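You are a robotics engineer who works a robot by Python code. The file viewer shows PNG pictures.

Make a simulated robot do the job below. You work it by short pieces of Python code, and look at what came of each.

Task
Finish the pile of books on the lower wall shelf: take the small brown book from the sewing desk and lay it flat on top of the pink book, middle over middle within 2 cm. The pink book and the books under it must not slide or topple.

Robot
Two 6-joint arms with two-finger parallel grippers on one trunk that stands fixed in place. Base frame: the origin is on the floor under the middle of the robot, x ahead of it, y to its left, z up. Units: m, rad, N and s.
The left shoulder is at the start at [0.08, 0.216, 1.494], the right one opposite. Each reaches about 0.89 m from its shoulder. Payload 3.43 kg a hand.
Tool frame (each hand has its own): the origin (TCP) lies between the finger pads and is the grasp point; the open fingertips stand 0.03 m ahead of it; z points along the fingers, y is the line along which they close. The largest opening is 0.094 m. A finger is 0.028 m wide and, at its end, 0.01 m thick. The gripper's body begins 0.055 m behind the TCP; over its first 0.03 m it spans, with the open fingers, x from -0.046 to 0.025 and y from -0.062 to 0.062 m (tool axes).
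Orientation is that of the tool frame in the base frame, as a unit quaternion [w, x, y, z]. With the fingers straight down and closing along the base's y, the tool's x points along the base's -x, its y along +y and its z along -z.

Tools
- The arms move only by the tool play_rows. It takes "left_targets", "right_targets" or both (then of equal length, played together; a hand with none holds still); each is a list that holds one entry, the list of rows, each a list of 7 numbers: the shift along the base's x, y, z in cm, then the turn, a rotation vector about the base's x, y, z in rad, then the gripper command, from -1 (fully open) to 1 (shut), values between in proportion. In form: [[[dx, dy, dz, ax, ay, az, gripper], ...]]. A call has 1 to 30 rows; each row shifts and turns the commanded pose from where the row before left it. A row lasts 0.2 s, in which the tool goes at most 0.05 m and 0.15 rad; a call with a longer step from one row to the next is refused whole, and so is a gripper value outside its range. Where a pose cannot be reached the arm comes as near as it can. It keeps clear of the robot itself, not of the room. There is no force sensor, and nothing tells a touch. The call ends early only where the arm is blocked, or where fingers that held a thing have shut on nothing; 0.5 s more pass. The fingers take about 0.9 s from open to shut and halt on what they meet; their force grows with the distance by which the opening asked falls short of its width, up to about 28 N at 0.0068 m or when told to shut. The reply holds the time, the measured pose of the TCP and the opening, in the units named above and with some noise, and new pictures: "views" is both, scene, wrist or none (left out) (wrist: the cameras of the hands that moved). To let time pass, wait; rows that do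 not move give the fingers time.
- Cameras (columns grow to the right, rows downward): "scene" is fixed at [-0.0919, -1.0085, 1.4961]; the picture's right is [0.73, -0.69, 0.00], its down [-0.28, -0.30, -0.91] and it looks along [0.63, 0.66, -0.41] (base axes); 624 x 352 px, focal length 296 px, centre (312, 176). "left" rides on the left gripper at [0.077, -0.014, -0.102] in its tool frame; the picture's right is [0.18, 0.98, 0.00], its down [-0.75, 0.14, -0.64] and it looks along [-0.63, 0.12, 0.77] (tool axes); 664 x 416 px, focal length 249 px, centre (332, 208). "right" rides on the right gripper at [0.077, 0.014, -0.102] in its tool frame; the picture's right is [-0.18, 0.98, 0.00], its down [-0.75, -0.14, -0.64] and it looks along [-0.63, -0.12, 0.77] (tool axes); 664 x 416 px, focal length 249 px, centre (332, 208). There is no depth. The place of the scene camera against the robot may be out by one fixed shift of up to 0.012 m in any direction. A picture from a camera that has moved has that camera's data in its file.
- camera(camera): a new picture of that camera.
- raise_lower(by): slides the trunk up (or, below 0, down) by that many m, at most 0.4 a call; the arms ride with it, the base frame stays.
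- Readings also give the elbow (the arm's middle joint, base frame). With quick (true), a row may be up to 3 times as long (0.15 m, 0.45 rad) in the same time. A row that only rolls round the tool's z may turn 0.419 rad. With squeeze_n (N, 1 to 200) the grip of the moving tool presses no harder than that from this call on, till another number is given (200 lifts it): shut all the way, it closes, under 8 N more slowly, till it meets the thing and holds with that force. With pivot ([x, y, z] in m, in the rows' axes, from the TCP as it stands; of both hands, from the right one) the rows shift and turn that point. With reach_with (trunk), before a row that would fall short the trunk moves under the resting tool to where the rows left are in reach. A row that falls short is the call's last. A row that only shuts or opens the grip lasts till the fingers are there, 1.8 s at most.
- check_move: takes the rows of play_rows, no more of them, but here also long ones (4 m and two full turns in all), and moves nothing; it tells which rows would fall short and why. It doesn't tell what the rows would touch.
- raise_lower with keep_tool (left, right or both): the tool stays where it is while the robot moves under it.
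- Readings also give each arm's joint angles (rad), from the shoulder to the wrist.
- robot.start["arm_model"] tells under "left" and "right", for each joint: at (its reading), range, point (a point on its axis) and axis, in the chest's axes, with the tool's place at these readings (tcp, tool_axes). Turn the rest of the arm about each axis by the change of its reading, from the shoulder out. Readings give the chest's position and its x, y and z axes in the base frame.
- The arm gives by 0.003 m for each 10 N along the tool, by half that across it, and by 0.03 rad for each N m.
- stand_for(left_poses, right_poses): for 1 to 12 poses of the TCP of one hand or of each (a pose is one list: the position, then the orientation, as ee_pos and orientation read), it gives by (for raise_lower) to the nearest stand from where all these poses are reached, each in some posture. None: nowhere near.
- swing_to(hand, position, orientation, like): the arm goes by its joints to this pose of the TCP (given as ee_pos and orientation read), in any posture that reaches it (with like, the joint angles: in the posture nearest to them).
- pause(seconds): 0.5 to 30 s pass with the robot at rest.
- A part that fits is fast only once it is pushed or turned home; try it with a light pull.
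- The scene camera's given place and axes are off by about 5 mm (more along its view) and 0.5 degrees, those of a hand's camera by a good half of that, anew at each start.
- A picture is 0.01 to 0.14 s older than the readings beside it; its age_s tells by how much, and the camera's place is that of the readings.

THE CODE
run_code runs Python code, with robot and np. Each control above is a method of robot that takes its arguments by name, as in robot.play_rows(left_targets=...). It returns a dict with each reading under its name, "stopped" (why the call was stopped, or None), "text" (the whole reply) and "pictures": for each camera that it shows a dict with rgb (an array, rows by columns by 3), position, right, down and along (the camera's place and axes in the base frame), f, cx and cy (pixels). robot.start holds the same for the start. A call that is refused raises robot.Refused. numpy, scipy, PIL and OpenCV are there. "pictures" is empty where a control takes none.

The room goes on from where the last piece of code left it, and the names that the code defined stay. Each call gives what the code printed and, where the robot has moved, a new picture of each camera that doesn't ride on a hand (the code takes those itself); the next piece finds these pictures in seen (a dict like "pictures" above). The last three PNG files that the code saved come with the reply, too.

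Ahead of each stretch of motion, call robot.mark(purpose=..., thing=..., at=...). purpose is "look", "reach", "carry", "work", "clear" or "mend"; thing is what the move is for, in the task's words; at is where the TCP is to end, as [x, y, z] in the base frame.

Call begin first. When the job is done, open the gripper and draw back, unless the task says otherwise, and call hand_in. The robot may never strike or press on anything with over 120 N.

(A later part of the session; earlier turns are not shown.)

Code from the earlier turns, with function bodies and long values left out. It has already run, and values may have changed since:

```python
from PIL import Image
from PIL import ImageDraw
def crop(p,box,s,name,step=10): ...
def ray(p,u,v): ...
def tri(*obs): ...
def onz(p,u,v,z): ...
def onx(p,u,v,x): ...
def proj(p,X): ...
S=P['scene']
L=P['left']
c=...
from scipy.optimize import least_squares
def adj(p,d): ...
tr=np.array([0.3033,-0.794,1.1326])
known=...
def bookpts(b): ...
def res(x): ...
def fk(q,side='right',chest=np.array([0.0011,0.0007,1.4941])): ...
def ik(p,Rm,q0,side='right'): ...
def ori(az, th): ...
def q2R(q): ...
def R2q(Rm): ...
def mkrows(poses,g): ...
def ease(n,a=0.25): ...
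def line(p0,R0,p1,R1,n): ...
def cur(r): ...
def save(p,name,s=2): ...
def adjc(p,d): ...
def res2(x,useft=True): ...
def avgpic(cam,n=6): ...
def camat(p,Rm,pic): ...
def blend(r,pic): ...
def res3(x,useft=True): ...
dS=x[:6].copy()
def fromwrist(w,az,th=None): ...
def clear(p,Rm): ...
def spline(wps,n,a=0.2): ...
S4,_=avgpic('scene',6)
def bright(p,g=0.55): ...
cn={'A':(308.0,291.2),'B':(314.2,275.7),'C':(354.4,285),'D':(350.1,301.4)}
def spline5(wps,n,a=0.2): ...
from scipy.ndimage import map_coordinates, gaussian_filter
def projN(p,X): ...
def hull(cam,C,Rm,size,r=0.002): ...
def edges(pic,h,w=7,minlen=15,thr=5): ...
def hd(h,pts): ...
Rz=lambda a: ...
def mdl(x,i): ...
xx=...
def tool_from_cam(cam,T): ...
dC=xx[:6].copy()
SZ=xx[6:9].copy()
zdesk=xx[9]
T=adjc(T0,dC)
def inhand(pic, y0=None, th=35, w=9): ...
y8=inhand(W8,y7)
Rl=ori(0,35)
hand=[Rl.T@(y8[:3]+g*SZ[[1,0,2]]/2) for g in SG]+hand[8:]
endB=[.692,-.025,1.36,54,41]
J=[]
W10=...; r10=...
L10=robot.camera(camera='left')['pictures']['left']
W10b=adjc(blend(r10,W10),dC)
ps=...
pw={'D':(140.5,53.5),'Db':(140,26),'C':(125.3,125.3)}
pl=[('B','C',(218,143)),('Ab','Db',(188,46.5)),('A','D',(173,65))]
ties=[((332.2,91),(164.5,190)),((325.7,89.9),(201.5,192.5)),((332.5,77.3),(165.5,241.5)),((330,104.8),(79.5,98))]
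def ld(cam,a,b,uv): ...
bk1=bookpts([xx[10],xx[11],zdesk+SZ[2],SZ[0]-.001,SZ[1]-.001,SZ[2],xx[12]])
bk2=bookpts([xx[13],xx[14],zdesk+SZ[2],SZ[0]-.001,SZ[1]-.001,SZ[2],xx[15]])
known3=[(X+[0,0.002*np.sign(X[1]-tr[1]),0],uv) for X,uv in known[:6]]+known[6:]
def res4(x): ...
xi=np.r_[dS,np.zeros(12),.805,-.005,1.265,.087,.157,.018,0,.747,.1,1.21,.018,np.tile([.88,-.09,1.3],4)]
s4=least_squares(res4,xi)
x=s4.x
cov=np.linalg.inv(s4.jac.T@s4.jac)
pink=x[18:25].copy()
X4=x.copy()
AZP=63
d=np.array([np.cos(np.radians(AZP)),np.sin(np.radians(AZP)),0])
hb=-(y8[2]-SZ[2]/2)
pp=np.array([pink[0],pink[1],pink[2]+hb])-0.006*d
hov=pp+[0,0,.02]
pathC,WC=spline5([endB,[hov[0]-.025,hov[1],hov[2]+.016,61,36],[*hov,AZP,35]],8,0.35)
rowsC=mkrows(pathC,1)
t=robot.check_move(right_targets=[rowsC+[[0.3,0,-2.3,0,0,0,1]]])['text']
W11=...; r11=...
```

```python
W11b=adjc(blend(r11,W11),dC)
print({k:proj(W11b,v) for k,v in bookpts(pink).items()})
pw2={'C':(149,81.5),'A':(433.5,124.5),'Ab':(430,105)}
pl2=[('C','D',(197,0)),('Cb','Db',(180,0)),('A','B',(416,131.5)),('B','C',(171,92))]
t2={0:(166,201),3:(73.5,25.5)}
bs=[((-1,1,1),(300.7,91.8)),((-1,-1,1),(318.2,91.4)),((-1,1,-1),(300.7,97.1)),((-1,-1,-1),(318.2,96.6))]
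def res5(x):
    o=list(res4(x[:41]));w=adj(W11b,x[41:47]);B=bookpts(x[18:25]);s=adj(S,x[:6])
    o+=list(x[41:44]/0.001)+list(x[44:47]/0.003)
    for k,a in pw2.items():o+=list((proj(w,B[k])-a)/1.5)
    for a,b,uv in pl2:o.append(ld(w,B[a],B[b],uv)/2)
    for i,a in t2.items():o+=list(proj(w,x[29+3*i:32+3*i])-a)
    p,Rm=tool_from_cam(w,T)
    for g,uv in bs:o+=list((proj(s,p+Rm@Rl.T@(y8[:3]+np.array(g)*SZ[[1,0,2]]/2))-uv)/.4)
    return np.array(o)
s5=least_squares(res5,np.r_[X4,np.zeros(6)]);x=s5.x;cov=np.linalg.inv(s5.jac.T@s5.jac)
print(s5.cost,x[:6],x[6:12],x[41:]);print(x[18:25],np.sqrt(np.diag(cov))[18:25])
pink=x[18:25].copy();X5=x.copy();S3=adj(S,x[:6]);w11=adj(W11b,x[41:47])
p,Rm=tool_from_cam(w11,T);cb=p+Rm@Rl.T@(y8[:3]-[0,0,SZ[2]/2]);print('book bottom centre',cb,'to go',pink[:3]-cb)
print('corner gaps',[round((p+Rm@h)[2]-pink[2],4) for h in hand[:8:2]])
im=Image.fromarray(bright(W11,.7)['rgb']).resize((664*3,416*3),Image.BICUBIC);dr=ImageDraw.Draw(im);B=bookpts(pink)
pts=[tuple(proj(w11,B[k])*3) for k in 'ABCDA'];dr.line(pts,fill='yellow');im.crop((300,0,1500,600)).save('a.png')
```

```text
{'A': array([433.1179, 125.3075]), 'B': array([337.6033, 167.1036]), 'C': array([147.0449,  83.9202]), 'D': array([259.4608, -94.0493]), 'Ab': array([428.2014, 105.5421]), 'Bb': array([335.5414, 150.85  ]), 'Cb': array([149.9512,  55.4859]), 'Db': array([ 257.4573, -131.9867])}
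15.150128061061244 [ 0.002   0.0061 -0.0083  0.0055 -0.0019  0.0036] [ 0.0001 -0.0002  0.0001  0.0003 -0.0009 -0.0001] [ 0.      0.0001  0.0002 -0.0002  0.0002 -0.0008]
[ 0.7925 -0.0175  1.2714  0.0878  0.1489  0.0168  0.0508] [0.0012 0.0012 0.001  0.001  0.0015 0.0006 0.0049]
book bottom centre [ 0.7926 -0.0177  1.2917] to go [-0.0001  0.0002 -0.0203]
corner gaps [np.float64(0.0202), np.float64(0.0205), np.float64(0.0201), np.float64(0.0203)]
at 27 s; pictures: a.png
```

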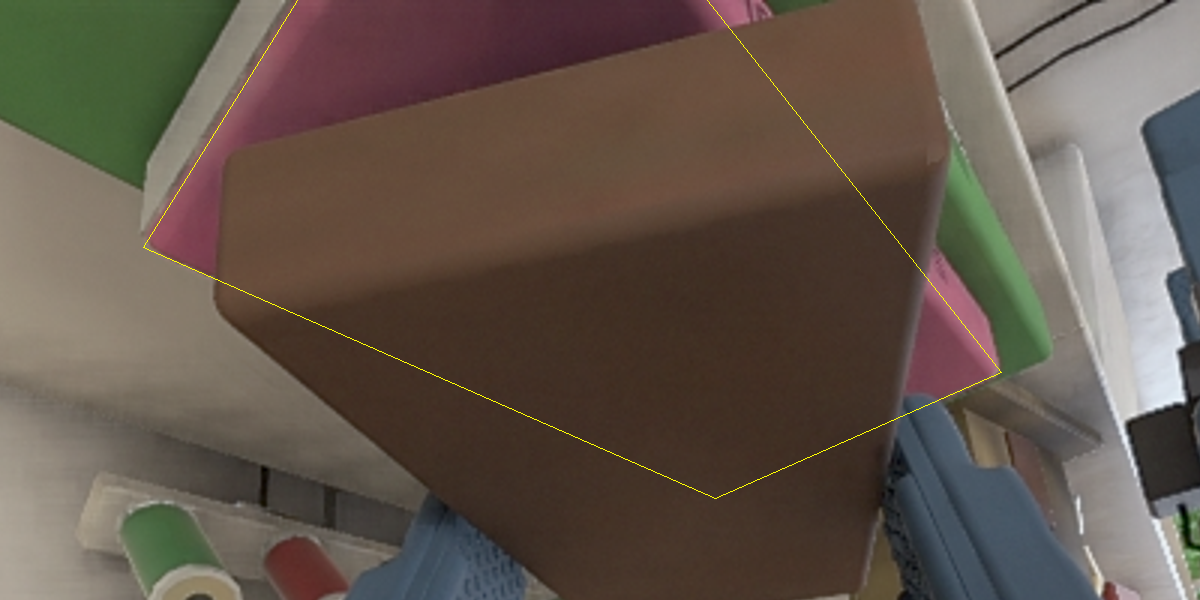

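```python
r12=robot.play_rows(right_targets=[[[0,0,dz,0,0,0,1] for dz in (-.45,-.7,-.5,-.28,-.13)]],views='both')
print(r12['text'])
W12=r12['pictures']['right'];y12=inhand(W12,y8,w=3)
w12=adjc(blend(r12,W12),dC)
im=Image.fromarray(bright(W12,.7)['rgb']).resize((664*3,416*3),Image.BICUBIC);dr=ImageDraw.Draw(im)
pts=[tuple(proj(w12,B[k])*3) for k in 'ABCDA'];dr.line(pts,fill='yellow');im.crop((300,0,1500,700)).save('a.png')
crop(r12['pictures']['scene'],(265,60,365,125),13,'b.png')
```

```text
clock: 27.9
left_ee_pos: [0.6833, 0.216, 1.1707]
left_orientation: [0.0, 0.001, 1.0, 0.001]
left_gripper_width: 0.0939
left_joint angles: [0.0, 0.85, 0.0, 1.134, -0.002, -1.984, -0.003]
left_elbow: [0.3767, 0.2141, 1.2834]
right_ee_pos: [0.7889, -0.0231, 1.3097]
right_orientation: [0.258, -0.496, 0.814, 0.156]
right_gripper_width: 0.0743
right_joint angles: [-0.133, 1.203, 0.0, 0.735, 0.492, -1.557, -0.873]
right_elbow: [0.4276, -0.1686, 1.3985]
right joints allow a turn about the tool's z of: [3.84, -2.094]
trunk travel left (down, up): [-0.825, 0.015]
chest position: [0.0002, 0.0, 1.4926]
chest axes: [[1.0, 0.0001, -0.0003], [-0.0001, 1.0, -0.0001], [0.0003, 0.0001, 1.0]]
in hand mm [  6.1161   0.0472 -27.0912] deg [-0.0507  0.0446  0.3164] cost 10.5 83
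at 28 s; pictures: scene, a.png, b.png
```

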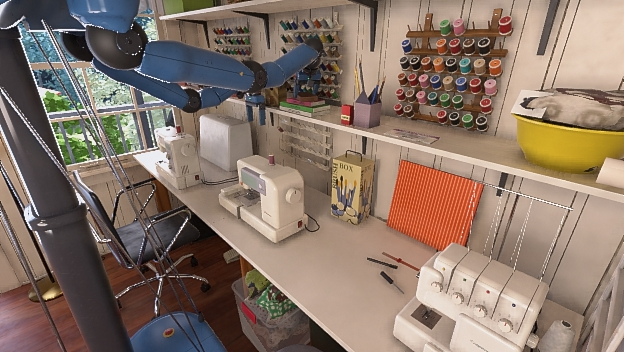

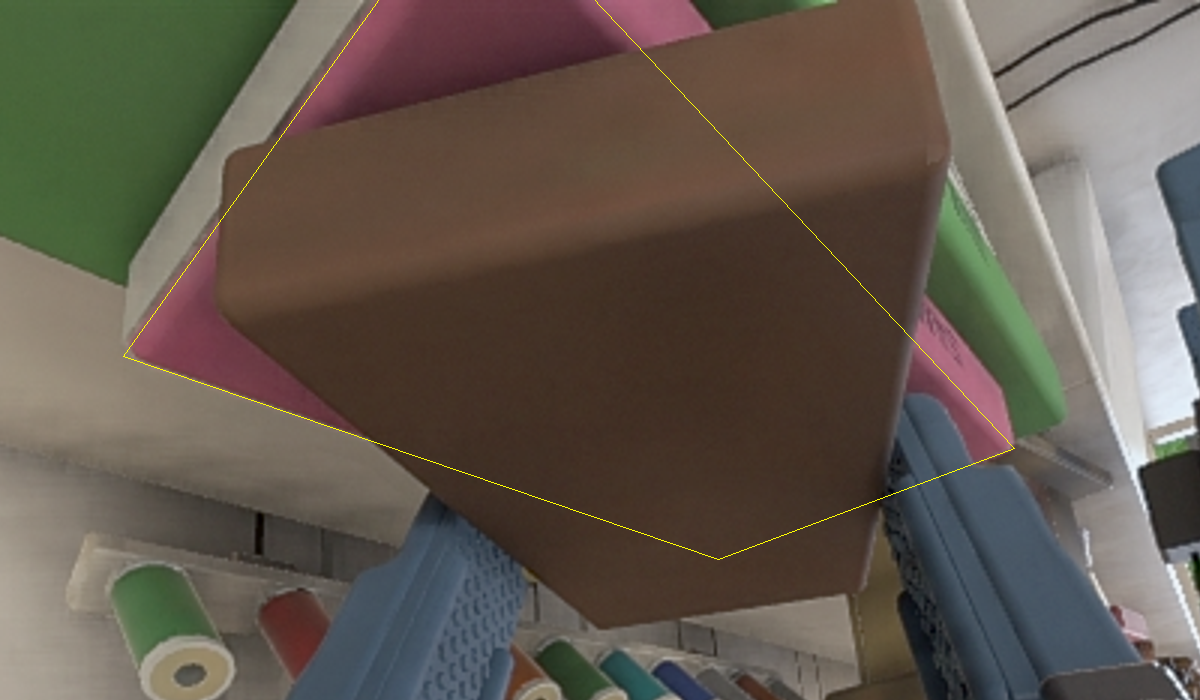

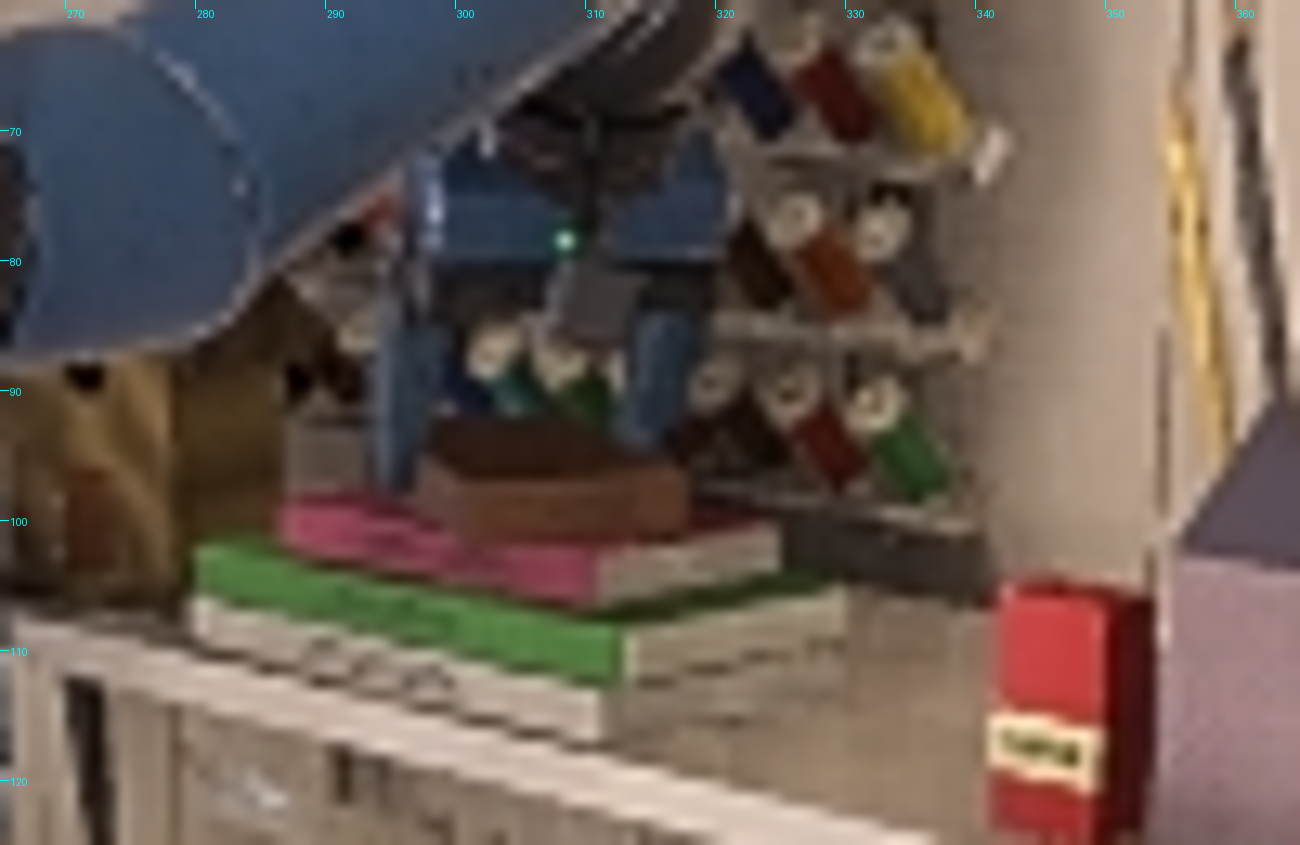

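```python
p12=hov-[0,0,.0206];zt=ori(AZP,35)[:,2]
endD=[.69,-.055,1.375,52,40]
pathD,WD=spline5([[*p12,AZP,35],[*(p12-0.04*zt),AZP,35],endD],9,0.3)
rowsD=mkrows(pathD,-1)
t=robot.check_move(right_targets=[rowsD])['text'];print(t,WD)
robot.mark(purpose='clear',thing='small brown book',at=endD[:3])
r13=robot.play_rows(right_targets=[[[0,0,0,0,0,0,-1]]],views='wrist')
print(r13['right_gripper_width'],r13['right_ee_pos'])
if 'every row' in t and r13['right_gripper_width']>0.088:
    r14=robot.play_rows(right_targets=[rowsD],views='both');print(r14['text'])
    W14=r14['pictures']['right'];save(bright(W14,.75),'a.png')
    crop(r14['pictures']['scene'],(265,60,365,125),13,'b.png')
y13=inhand(r13['pictures']['right'],y8,w=6)
```

```text
every row is in reach [[ 0.7906 -0.0225  1.3086 63.     35.    ]
 [ 0.79   -0.0251  1.3126 63.     35.    ]
 [ 0.7874 -0.0329  1.3245 63.     35.    ]
 [ 0.7783 -0.0439  1.3436 62.9765 35.0107]
 [ 0.7601 -0.0495  1.3583 61.5445 35.6616]
 [ 0.7411 -0.0525  1.3671 59.1912 36.7313]
 [ 0.7219 -0.0541  1.3721 56.5607 37.927 ]
 [ 0.7042 -0.0548  1.3745 54.0367 39.0742]
 [ 0.6936 -0.055   1.375  52.5093 39.7685]
 [ 0.69   -0.055   1.375  52.     40.    ]]
0.0943 [0.79, -0.0225, 1.3092]
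clock: 31.2
left_ee_pos: [0.6834, 0.2159, 1.1706]
left_orientation: [0.0, 0.001, 1.0, 0.001]
left_gripper_width: 0.0939
left_joint angles: [0.0, 0.85, 0.0, 1.134, -0.002, -1.984, -0.003]
left_elbow: [0.3767, 0.2141, 1.2834]
right_ee_pos: [0.6908, -0.0547, 1.3751]
right_orientation: [0.305, -0.412, 0.845, 0.15]
right_gripper_width: 0.0943
right_joint angles: [-0.105, 0.92, 0.0, 1.569, 0.515, -1.92, -0.482]
right_elbow: [0.3889, -0.185, 1.3051]
right joints allow a turn about the tool's z of: [3.491, -2.443]
trunk travel left (down, up): [-0.825, 0.015]
chest position: [0.0003, 0.0, 1.4926]
chest axes: [[1.0, 0.0, -0.0004], [0.0, 1.0, -0.0001], [0.0004, 0.0001, 1.0]]
in hand mm [  5.9263   0.202  -26.3399] deg [-0.2097  0.0099  0.0365] cost 9.9 83
at 31 s; pictures: scene, a.png, b.png
```

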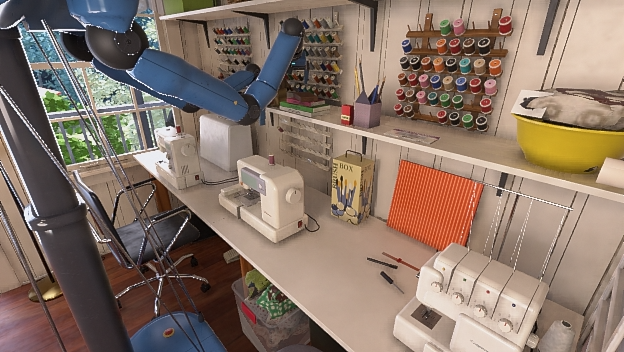

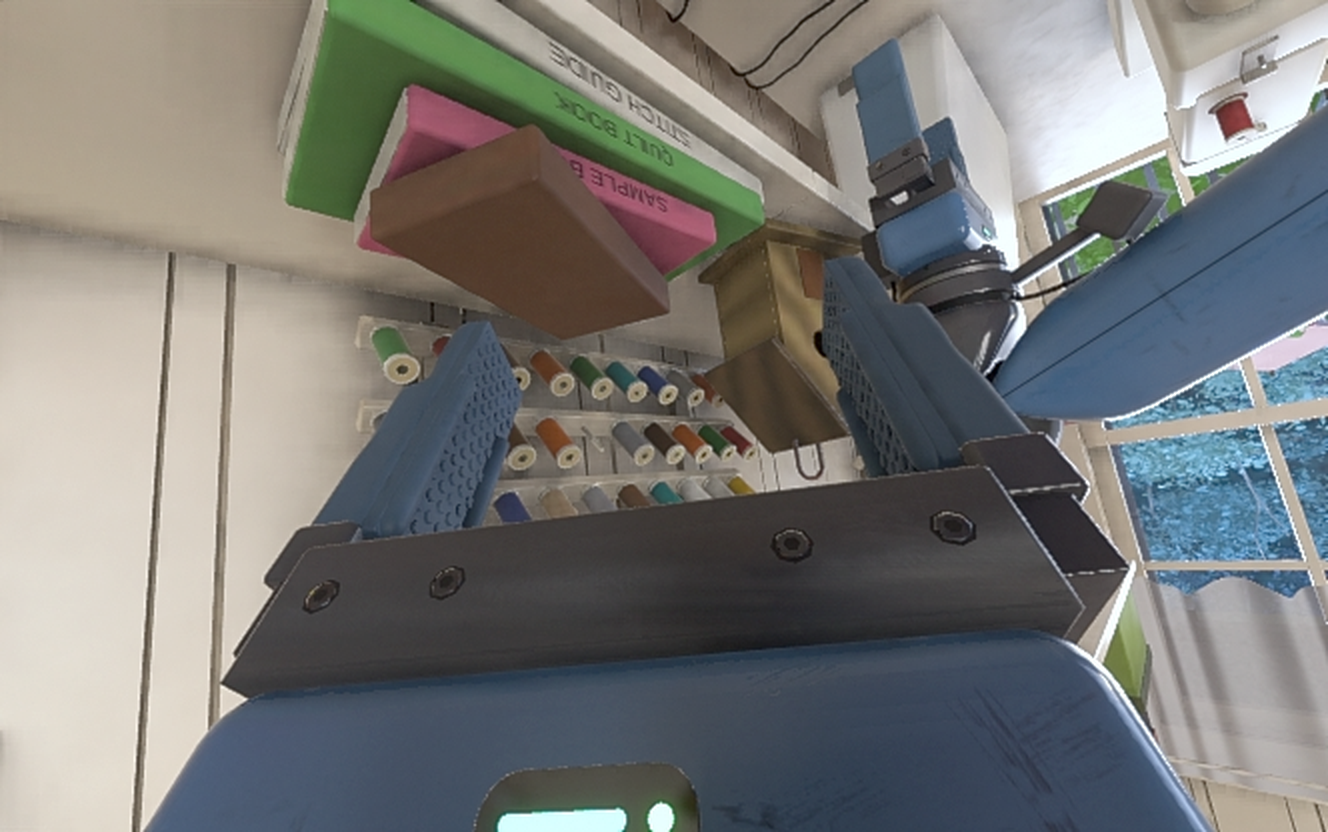

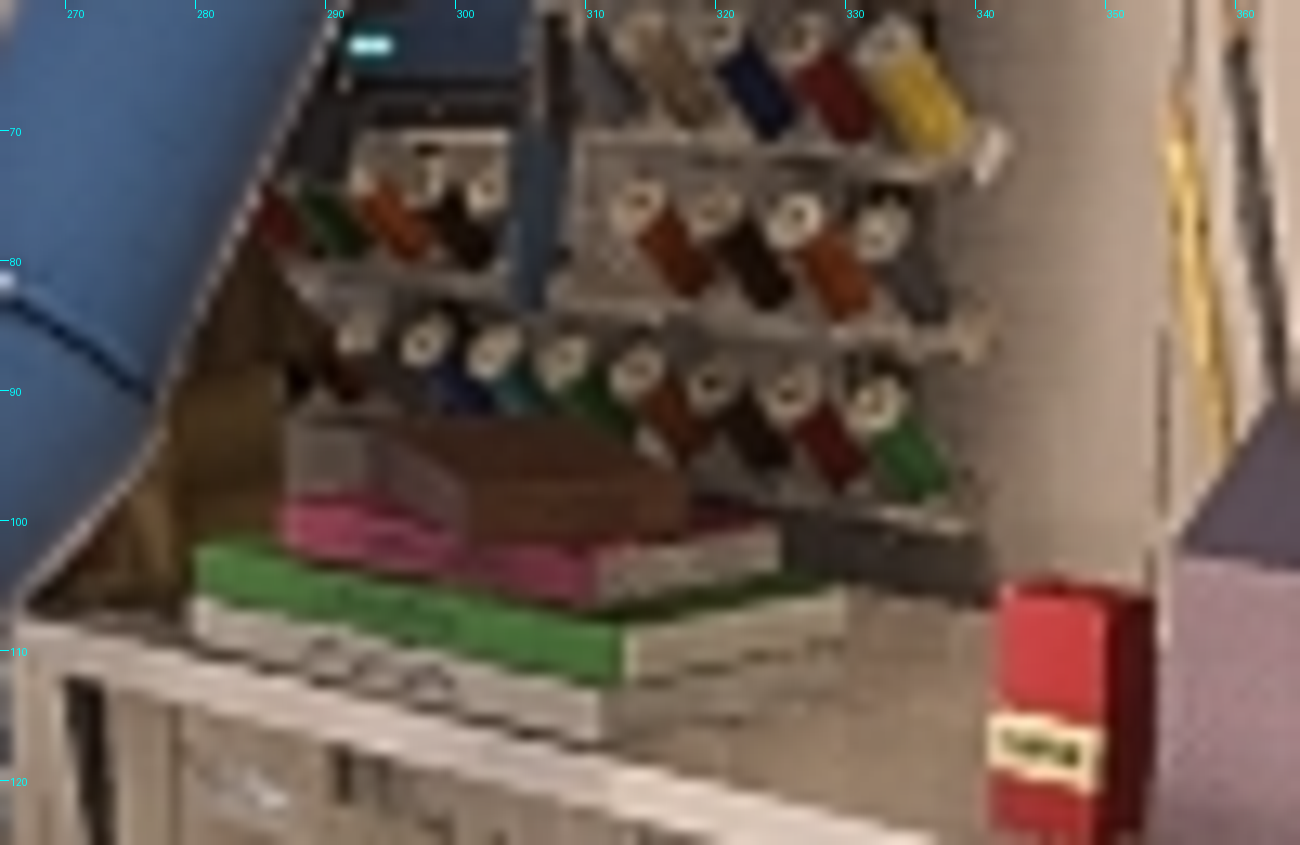

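```python
w14=adjc(blend(r14,W14),dC)
bt=[onz(w14,*uv,pink[2]+SZ[2]) for uv in [(185,118.5),(270.5,89),(335,155.5),(281,169.5)]]
pk=[onz(w14,*uv,pink[2]) for uv in [(178,123.5),(358.5,122)]]
print(bt,np.mean(bt,0),np.mean(pk,0),pink[:2],'offset',np.linalg.norm((np.mean(bt,0)-np.mean(pk,0))[:2]))
Se=robot.camera(camera='scene')['pictures']['scene']
df=np.abs(gaussian_filter(Se['rgb'].astype(float),(.7,.7,0))-gaussian_filter(S['rgb'].astype(float),(.7,.7,0))).max(2)
Image.fromarray(np.clip(df*4,0,255).astype(np.uint8)).resize((1248,704)).save('a.png')
```

```text
[array([ 0.7902, -0.0947,  1.293 ]), array([ 0.7267, -0.0603,  1.293 ]), array([0.7862, 0.0582, 1.293 ]), array([0.851 , 0.0266, 1.293 ])] [ 0.7885 -0.0176  1.293 ] [ 0.7917 -0.0158  1.2714] [ 0.7925 -0.0175] offset 0.003694141392946622
at 31 s; pictures: a.png
```

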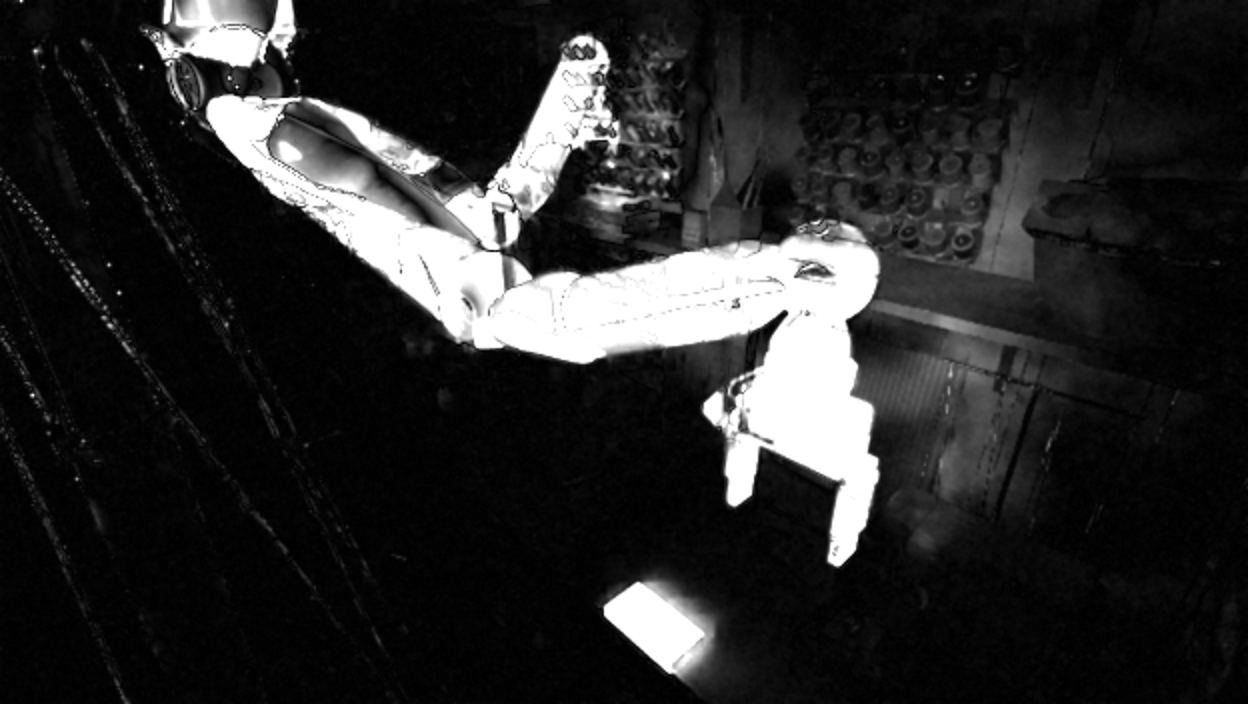

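Request:
hand_in()

```text
Handed in.
```

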